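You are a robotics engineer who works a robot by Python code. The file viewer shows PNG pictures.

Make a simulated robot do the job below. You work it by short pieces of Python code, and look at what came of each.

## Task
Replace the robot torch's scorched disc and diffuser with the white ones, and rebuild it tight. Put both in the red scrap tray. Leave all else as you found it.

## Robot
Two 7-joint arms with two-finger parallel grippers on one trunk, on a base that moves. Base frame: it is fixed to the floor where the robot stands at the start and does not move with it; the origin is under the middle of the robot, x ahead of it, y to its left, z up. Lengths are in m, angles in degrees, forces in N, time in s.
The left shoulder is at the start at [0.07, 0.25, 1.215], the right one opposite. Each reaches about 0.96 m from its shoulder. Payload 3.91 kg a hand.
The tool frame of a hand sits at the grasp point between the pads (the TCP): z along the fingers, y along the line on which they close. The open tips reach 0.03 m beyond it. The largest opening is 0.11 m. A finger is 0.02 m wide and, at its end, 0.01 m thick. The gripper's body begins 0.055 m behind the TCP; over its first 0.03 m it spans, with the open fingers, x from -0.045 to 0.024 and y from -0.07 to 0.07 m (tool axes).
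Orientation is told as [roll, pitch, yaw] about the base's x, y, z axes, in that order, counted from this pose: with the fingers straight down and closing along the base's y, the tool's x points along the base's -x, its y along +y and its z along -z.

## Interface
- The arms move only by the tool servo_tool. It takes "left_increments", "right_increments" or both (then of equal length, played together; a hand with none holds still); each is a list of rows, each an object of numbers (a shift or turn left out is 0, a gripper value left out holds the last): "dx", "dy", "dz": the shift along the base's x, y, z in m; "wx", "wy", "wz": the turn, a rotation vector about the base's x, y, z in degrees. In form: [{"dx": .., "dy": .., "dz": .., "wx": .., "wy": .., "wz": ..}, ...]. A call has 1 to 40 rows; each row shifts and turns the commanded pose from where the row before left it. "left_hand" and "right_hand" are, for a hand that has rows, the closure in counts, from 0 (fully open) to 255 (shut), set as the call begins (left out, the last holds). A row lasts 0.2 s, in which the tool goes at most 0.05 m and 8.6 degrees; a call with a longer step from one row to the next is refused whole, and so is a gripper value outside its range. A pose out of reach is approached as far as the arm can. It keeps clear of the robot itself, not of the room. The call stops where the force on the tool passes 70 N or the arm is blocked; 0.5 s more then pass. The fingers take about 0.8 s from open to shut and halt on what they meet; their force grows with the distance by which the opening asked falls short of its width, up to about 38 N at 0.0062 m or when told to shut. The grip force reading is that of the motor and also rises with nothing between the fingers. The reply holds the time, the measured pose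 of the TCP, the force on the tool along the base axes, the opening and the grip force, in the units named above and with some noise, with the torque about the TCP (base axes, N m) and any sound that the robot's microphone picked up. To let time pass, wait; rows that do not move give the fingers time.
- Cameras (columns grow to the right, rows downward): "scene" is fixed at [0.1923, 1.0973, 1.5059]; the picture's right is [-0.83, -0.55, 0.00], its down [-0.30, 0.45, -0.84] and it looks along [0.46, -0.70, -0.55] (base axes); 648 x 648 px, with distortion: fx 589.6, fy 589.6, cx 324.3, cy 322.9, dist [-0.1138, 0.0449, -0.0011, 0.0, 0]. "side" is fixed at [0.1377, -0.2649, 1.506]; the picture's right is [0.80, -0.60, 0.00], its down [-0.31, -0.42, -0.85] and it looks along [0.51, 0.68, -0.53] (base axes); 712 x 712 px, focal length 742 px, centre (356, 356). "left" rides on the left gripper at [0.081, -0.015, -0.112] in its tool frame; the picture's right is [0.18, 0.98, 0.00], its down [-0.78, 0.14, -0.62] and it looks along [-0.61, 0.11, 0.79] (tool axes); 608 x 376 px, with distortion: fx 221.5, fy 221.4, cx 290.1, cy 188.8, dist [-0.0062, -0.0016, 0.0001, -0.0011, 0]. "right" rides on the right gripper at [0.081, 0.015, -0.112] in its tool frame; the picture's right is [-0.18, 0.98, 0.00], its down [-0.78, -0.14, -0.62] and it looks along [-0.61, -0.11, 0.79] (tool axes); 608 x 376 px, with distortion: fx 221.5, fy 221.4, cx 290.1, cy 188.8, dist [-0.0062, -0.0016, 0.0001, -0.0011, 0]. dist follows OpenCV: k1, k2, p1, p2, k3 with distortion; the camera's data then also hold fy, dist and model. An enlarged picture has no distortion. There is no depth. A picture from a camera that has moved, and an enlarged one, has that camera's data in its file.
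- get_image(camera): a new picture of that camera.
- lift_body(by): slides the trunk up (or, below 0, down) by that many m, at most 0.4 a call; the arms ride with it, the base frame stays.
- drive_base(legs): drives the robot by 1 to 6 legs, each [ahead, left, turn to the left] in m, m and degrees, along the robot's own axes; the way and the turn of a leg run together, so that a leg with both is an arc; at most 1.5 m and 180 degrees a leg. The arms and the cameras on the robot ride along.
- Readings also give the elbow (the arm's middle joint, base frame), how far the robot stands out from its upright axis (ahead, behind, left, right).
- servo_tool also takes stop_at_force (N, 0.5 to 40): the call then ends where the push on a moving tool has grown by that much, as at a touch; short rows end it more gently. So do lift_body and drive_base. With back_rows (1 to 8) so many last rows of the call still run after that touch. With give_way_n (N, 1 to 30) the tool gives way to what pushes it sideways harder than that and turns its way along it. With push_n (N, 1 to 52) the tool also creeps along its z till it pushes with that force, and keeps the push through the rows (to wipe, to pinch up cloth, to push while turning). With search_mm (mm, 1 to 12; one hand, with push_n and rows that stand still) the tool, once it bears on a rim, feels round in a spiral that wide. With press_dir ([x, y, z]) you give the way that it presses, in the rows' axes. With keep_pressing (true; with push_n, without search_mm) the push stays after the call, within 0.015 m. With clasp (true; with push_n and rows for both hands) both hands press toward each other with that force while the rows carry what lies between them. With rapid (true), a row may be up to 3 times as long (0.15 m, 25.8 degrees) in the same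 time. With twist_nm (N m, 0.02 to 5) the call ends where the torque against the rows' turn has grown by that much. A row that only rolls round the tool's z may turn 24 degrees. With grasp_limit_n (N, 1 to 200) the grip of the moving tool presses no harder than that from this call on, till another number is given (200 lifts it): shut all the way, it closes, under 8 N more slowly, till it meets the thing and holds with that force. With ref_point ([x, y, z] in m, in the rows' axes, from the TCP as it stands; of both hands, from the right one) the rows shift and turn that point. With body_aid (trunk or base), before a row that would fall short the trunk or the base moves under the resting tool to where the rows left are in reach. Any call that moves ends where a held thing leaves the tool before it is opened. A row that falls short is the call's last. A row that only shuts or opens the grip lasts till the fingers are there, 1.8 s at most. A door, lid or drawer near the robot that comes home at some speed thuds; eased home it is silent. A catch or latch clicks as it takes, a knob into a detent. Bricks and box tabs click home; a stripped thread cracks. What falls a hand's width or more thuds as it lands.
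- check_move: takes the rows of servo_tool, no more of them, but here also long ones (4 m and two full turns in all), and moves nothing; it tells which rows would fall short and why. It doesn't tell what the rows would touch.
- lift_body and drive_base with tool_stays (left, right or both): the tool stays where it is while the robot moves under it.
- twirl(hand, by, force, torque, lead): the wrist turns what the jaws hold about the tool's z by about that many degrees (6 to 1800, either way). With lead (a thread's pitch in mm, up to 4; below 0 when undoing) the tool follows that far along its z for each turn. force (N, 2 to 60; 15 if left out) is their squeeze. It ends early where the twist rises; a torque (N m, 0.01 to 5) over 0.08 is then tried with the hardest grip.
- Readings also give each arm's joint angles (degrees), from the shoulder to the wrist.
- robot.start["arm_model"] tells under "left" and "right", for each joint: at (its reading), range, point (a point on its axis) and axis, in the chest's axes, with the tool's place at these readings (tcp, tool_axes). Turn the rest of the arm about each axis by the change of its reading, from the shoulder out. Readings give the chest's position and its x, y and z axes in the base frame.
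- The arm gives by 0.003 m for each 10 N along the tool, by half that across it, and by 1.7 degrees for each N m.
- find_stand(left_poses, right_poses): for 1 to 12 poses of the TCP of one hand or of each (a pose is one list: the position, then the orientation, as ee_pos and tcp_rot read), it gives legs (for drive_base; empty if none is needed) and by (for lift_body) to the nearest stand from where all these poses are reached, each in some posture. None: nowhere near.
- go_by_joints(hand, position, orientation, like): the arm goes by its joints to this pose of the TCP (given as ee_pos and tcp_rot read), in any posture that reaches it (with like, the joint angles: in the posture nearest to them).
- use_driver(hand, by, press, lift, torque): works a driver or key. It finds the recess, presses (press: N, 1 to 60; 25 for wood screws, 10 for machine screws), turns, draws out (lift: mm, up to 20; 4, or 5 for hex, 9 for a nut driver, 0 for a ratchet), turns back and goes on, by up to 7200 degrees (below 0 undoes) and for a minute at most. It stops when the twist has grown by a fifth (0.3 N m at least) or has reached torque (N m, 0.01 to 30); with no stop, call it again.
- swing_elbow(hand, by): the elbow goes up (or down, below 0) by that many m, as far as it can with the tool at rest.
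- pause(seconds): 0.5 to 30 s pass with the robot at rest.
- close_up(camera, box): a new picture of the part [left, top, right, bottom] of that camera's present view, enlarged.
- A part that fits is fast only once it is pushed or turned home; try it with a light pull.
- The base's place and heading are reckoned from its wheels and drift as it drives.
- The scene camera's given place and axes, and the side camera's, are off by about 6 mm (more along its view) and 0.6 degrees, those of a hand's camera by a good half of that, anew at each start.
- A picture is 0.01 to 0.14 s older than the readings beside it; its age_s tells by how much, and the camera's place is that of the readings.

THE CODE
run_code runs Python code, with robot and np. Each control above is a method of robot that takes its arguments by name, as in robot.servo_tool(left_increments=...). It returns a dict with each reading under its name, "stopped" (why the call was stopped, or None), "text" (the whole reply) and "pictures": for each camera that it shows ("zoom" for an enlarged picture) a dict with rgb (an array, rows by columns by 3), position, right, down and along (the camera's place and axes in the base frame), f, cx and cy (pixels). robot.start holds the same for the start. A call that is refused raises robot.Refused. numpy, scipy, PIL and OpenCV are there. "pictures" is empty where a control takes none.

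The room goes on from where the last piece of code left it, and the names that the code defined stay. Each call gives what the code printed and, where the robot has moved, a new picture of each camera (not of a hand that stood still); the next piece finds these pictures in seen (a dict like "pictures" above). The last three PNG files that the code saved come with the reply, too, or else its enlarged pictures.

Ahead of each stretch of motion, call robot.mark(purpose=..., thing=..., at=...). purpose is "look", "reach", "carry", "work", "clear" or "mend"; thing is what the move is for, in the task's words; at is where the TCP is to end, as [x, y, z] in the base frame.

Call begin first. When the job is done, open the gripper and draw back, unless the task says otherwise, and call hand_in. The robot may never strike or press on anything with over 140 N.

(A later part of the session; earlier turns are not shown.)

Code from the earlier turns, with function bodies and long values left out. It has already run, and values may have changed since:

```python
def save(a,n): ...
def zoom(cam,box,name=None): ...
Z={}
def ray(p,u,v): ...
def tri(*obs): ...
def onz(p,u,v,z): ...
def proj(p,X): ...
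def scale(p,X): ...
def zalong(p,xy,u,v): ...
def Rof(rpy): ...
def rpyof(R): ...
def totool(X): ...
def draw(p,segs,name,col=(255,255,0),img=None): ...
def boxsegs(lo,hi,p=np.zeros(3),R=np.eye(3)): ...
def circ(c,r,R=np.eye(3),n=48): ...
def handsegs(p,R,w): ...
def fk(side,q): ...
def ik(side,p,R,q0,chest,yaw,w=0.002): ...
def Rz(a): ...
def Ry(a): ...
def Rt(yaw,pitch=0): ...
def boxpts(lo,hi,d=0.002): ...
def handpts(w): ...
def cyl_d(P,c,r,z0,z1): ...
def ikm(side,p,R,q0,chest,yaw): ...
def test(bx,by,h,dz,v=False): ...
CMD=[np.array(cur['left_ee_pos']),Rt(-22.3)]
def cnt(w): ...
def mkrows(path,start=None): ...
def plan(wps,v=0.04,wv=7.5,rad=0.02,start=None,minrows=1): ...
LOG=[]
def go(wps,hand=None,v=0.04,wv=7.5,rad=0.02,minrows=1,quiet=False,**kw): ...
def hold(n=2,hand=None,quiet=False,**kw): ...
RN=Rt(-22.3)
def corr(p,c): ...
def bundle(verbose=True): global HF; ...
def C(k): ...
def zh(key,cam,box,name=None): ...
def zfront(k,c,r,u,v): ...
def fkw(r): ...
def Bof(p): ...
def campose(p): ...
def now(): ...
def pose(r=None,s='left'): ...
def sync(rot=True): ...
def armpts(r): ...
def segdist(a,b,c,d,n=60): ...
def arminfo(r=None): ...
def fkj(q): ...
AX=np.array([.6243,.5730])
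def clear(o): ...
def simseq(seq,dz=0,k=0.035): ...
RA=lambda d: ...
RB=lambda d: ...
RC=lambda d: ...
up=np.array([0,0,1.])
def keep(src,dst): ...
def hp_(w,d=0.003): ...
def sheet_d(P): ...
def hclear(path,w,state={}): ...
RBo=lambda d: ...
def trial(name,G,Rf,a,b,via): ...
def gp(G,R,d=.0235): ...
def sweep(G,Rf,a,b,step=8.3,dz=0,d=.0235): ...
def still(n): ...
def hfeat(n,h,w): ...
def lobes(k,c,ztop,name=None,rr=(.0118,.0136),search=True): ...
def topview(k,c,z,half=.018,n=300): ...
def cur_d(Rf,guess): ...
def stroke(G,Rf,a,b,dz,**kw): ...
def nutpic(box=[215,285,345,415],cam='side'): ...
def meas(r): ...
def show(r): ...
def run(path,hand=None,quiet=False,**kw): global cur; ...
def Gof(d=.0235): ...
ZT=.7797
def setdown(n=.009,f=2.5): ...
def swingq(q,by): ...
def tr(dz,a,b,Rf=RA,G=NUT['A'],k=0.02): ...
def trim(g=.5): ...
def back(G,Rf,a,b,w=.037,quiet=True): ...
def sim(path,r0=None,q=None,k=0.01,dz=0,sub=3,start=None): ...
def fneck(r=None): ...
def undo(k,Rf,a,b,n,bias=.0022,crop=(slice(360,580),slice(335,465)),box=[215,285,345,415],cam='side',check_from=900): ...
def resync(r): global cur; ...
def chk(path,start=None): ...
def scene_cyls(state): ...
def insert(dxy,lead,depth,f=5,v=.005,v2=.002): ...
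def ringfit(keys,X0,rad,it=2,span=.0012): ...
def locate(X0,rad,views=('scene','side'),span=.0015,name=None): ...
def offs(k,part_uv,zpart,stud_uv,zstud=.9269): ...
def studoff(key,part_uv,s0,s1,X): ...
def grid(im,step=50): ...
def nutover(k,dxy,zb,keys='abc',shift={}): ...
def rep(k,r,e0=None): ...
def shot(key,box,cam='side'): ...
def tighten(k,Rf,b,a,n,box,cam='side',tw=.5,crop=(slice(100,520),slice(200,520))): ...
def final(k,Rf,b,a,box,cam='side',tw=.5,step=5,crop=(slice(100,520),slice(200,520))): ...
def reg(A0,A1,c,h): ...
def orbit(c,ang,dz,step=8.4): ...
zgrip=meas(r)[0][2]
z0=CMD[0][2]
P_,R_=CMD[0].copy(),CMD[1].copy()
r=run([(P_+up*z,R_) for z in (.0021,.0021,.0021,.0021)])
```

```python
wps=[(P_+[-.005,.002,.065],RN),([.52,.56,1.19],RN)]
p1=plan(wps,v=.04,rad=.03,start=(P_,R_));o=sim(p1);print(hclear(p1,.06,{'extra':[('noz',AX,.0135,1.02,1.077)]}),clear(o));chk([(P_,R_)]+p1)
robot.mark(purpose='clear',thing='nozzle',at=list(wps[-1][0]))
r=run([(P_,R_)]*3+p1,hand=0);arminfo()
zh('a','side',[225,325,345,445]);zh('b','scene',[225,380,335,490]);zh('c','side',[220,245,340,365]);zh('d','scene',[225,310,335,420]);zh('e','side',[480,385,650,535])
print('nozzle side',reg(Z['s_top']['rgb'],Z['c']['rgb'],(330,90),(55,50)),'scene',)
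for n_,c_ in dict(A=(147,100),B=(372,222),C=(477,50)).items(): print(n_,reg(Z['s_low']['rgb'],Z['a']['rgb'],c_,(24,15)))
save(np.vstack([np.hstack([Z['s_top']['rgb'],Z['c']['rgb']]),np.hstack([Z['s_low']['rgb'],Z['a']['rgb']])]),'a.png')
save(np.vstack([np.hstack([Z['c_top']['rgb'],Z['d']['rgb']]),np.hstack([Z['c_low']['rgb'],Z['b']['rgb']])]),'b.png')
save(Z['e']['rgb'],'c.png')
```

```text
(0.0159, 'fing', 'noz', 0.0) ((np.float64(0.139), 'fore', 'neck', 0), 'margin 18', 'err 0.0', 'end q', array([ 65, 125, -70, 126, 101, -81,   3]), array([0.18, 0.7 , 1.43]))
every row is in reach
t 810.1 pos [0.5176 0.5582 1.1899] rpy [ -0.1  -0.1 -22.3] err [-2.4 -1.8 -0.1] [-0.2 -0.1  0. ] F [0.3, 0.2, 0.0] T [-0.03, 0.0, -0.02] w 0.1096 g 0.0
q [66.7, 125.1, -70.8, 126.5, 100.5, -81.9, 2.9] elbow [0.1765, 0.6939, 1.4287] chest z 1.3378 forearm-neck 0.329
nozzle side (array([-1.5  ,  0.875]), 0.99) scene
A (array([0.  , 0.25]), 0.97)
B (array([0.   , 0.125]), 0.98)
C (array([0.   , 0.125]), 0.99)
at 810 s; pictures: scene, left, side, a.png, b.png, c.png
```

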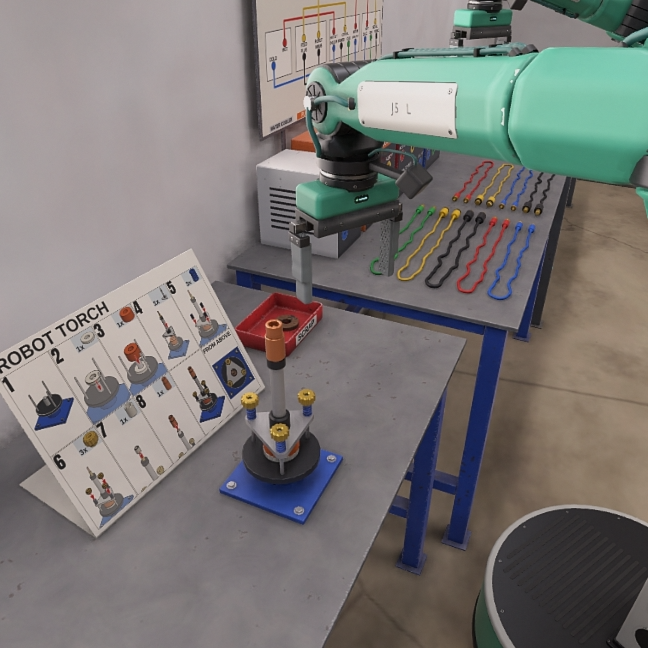

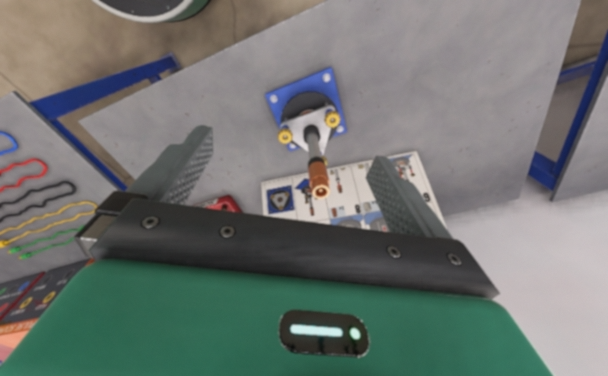

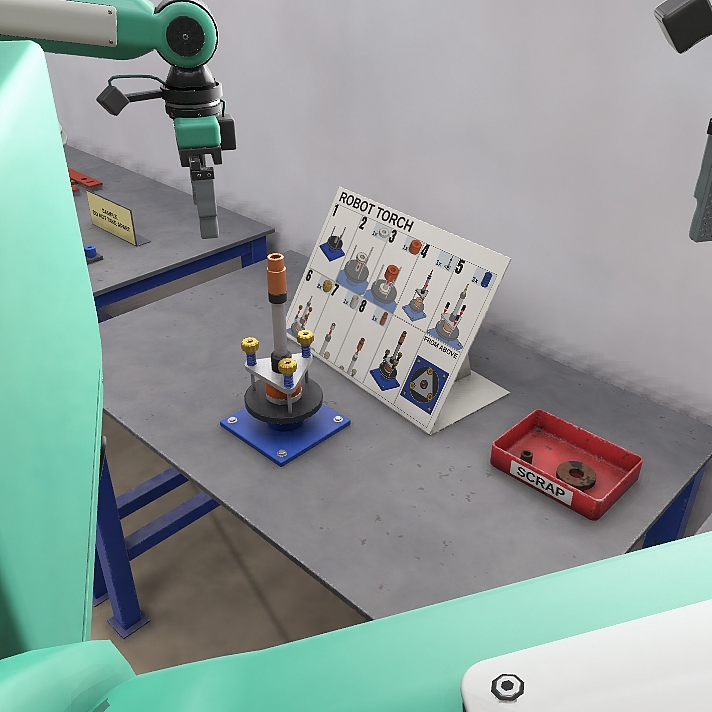

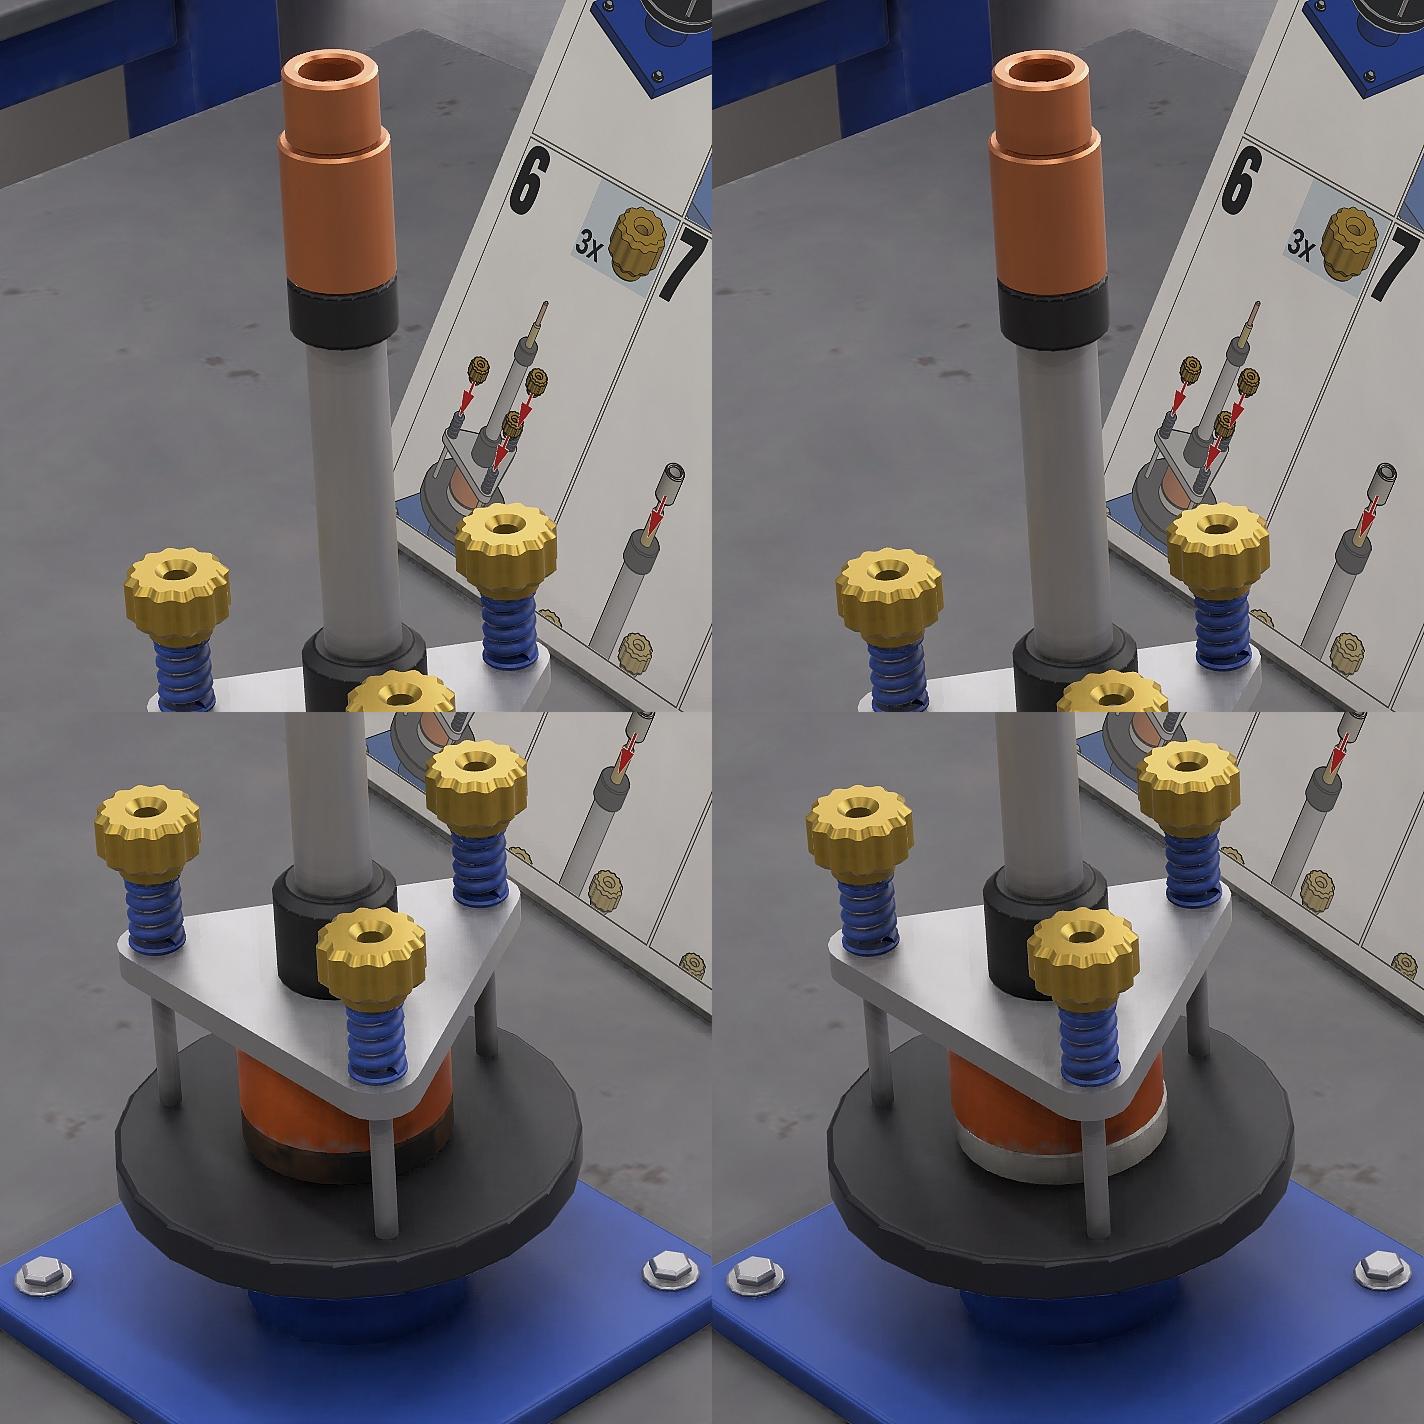

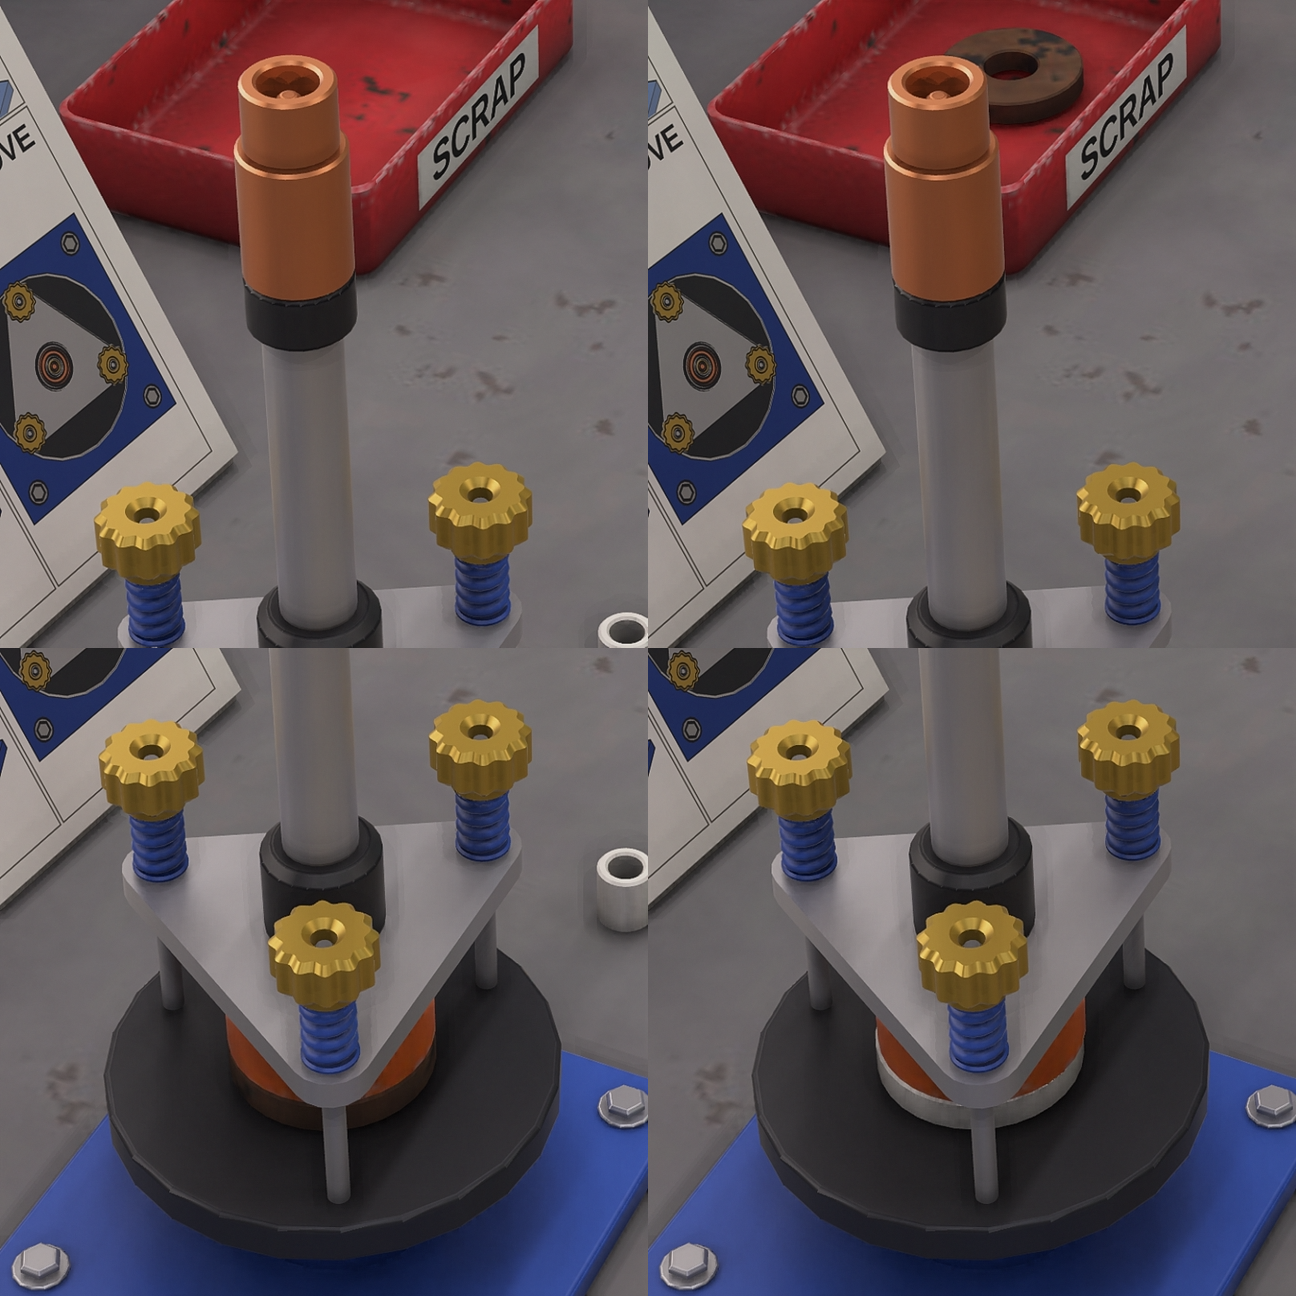

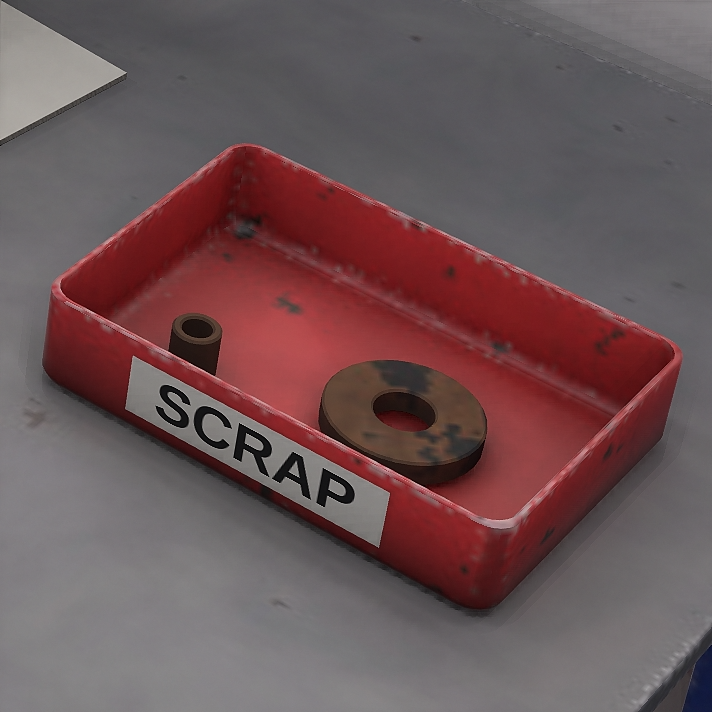

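```python
save(np.hstack([robot.start['pictures']['scene']['rgb'],seen['scene']['rgb']]),'a.png')
save(np.hstack([robot.start['pictures']['side']['rgb'],seen['side']['rgb']]),'b.png')
print([ (r['t'],[l for l in r['text'].split('\n') if 'heard' in l]) for _,_,r in LOG if 'heard' in r['text']])
```

```text
[(8.4, ['heard: pop']), (803.9, ['heard: snap'])]
at 810 s; pictures: a.png, b.png
```

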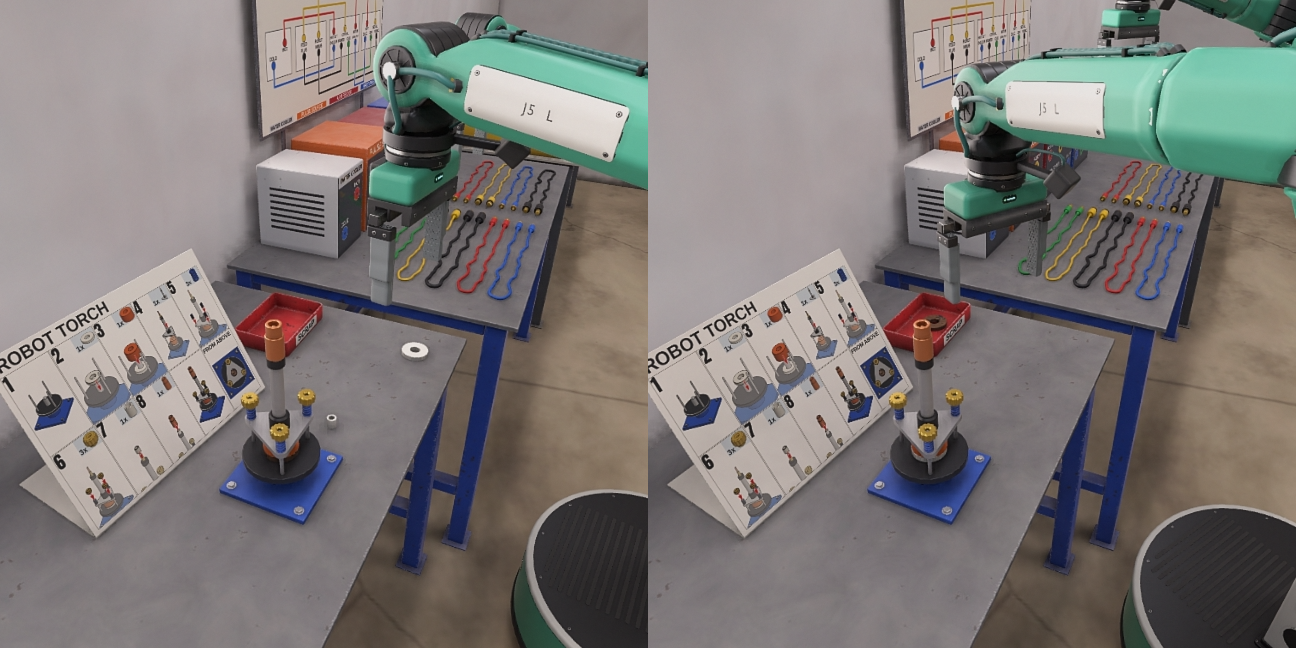

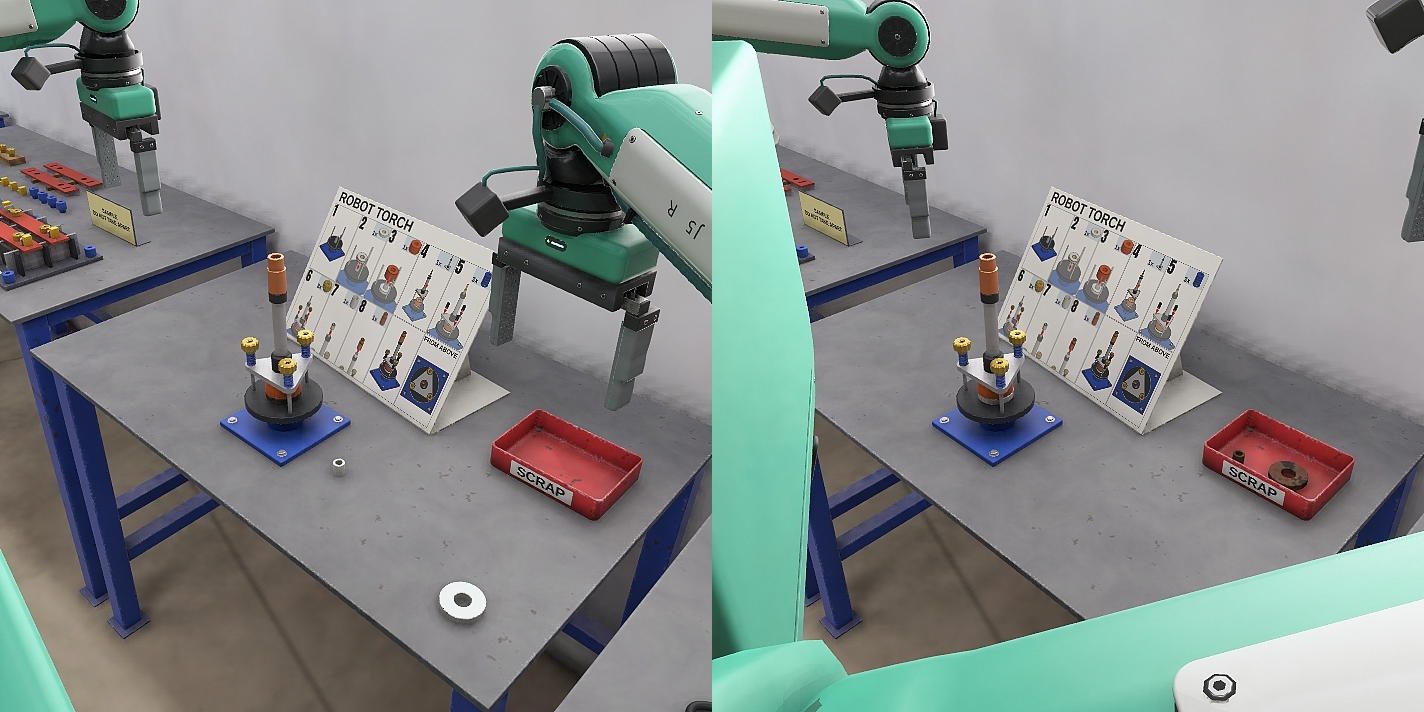

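Request:
hand_in()

```text
Handed in.
```

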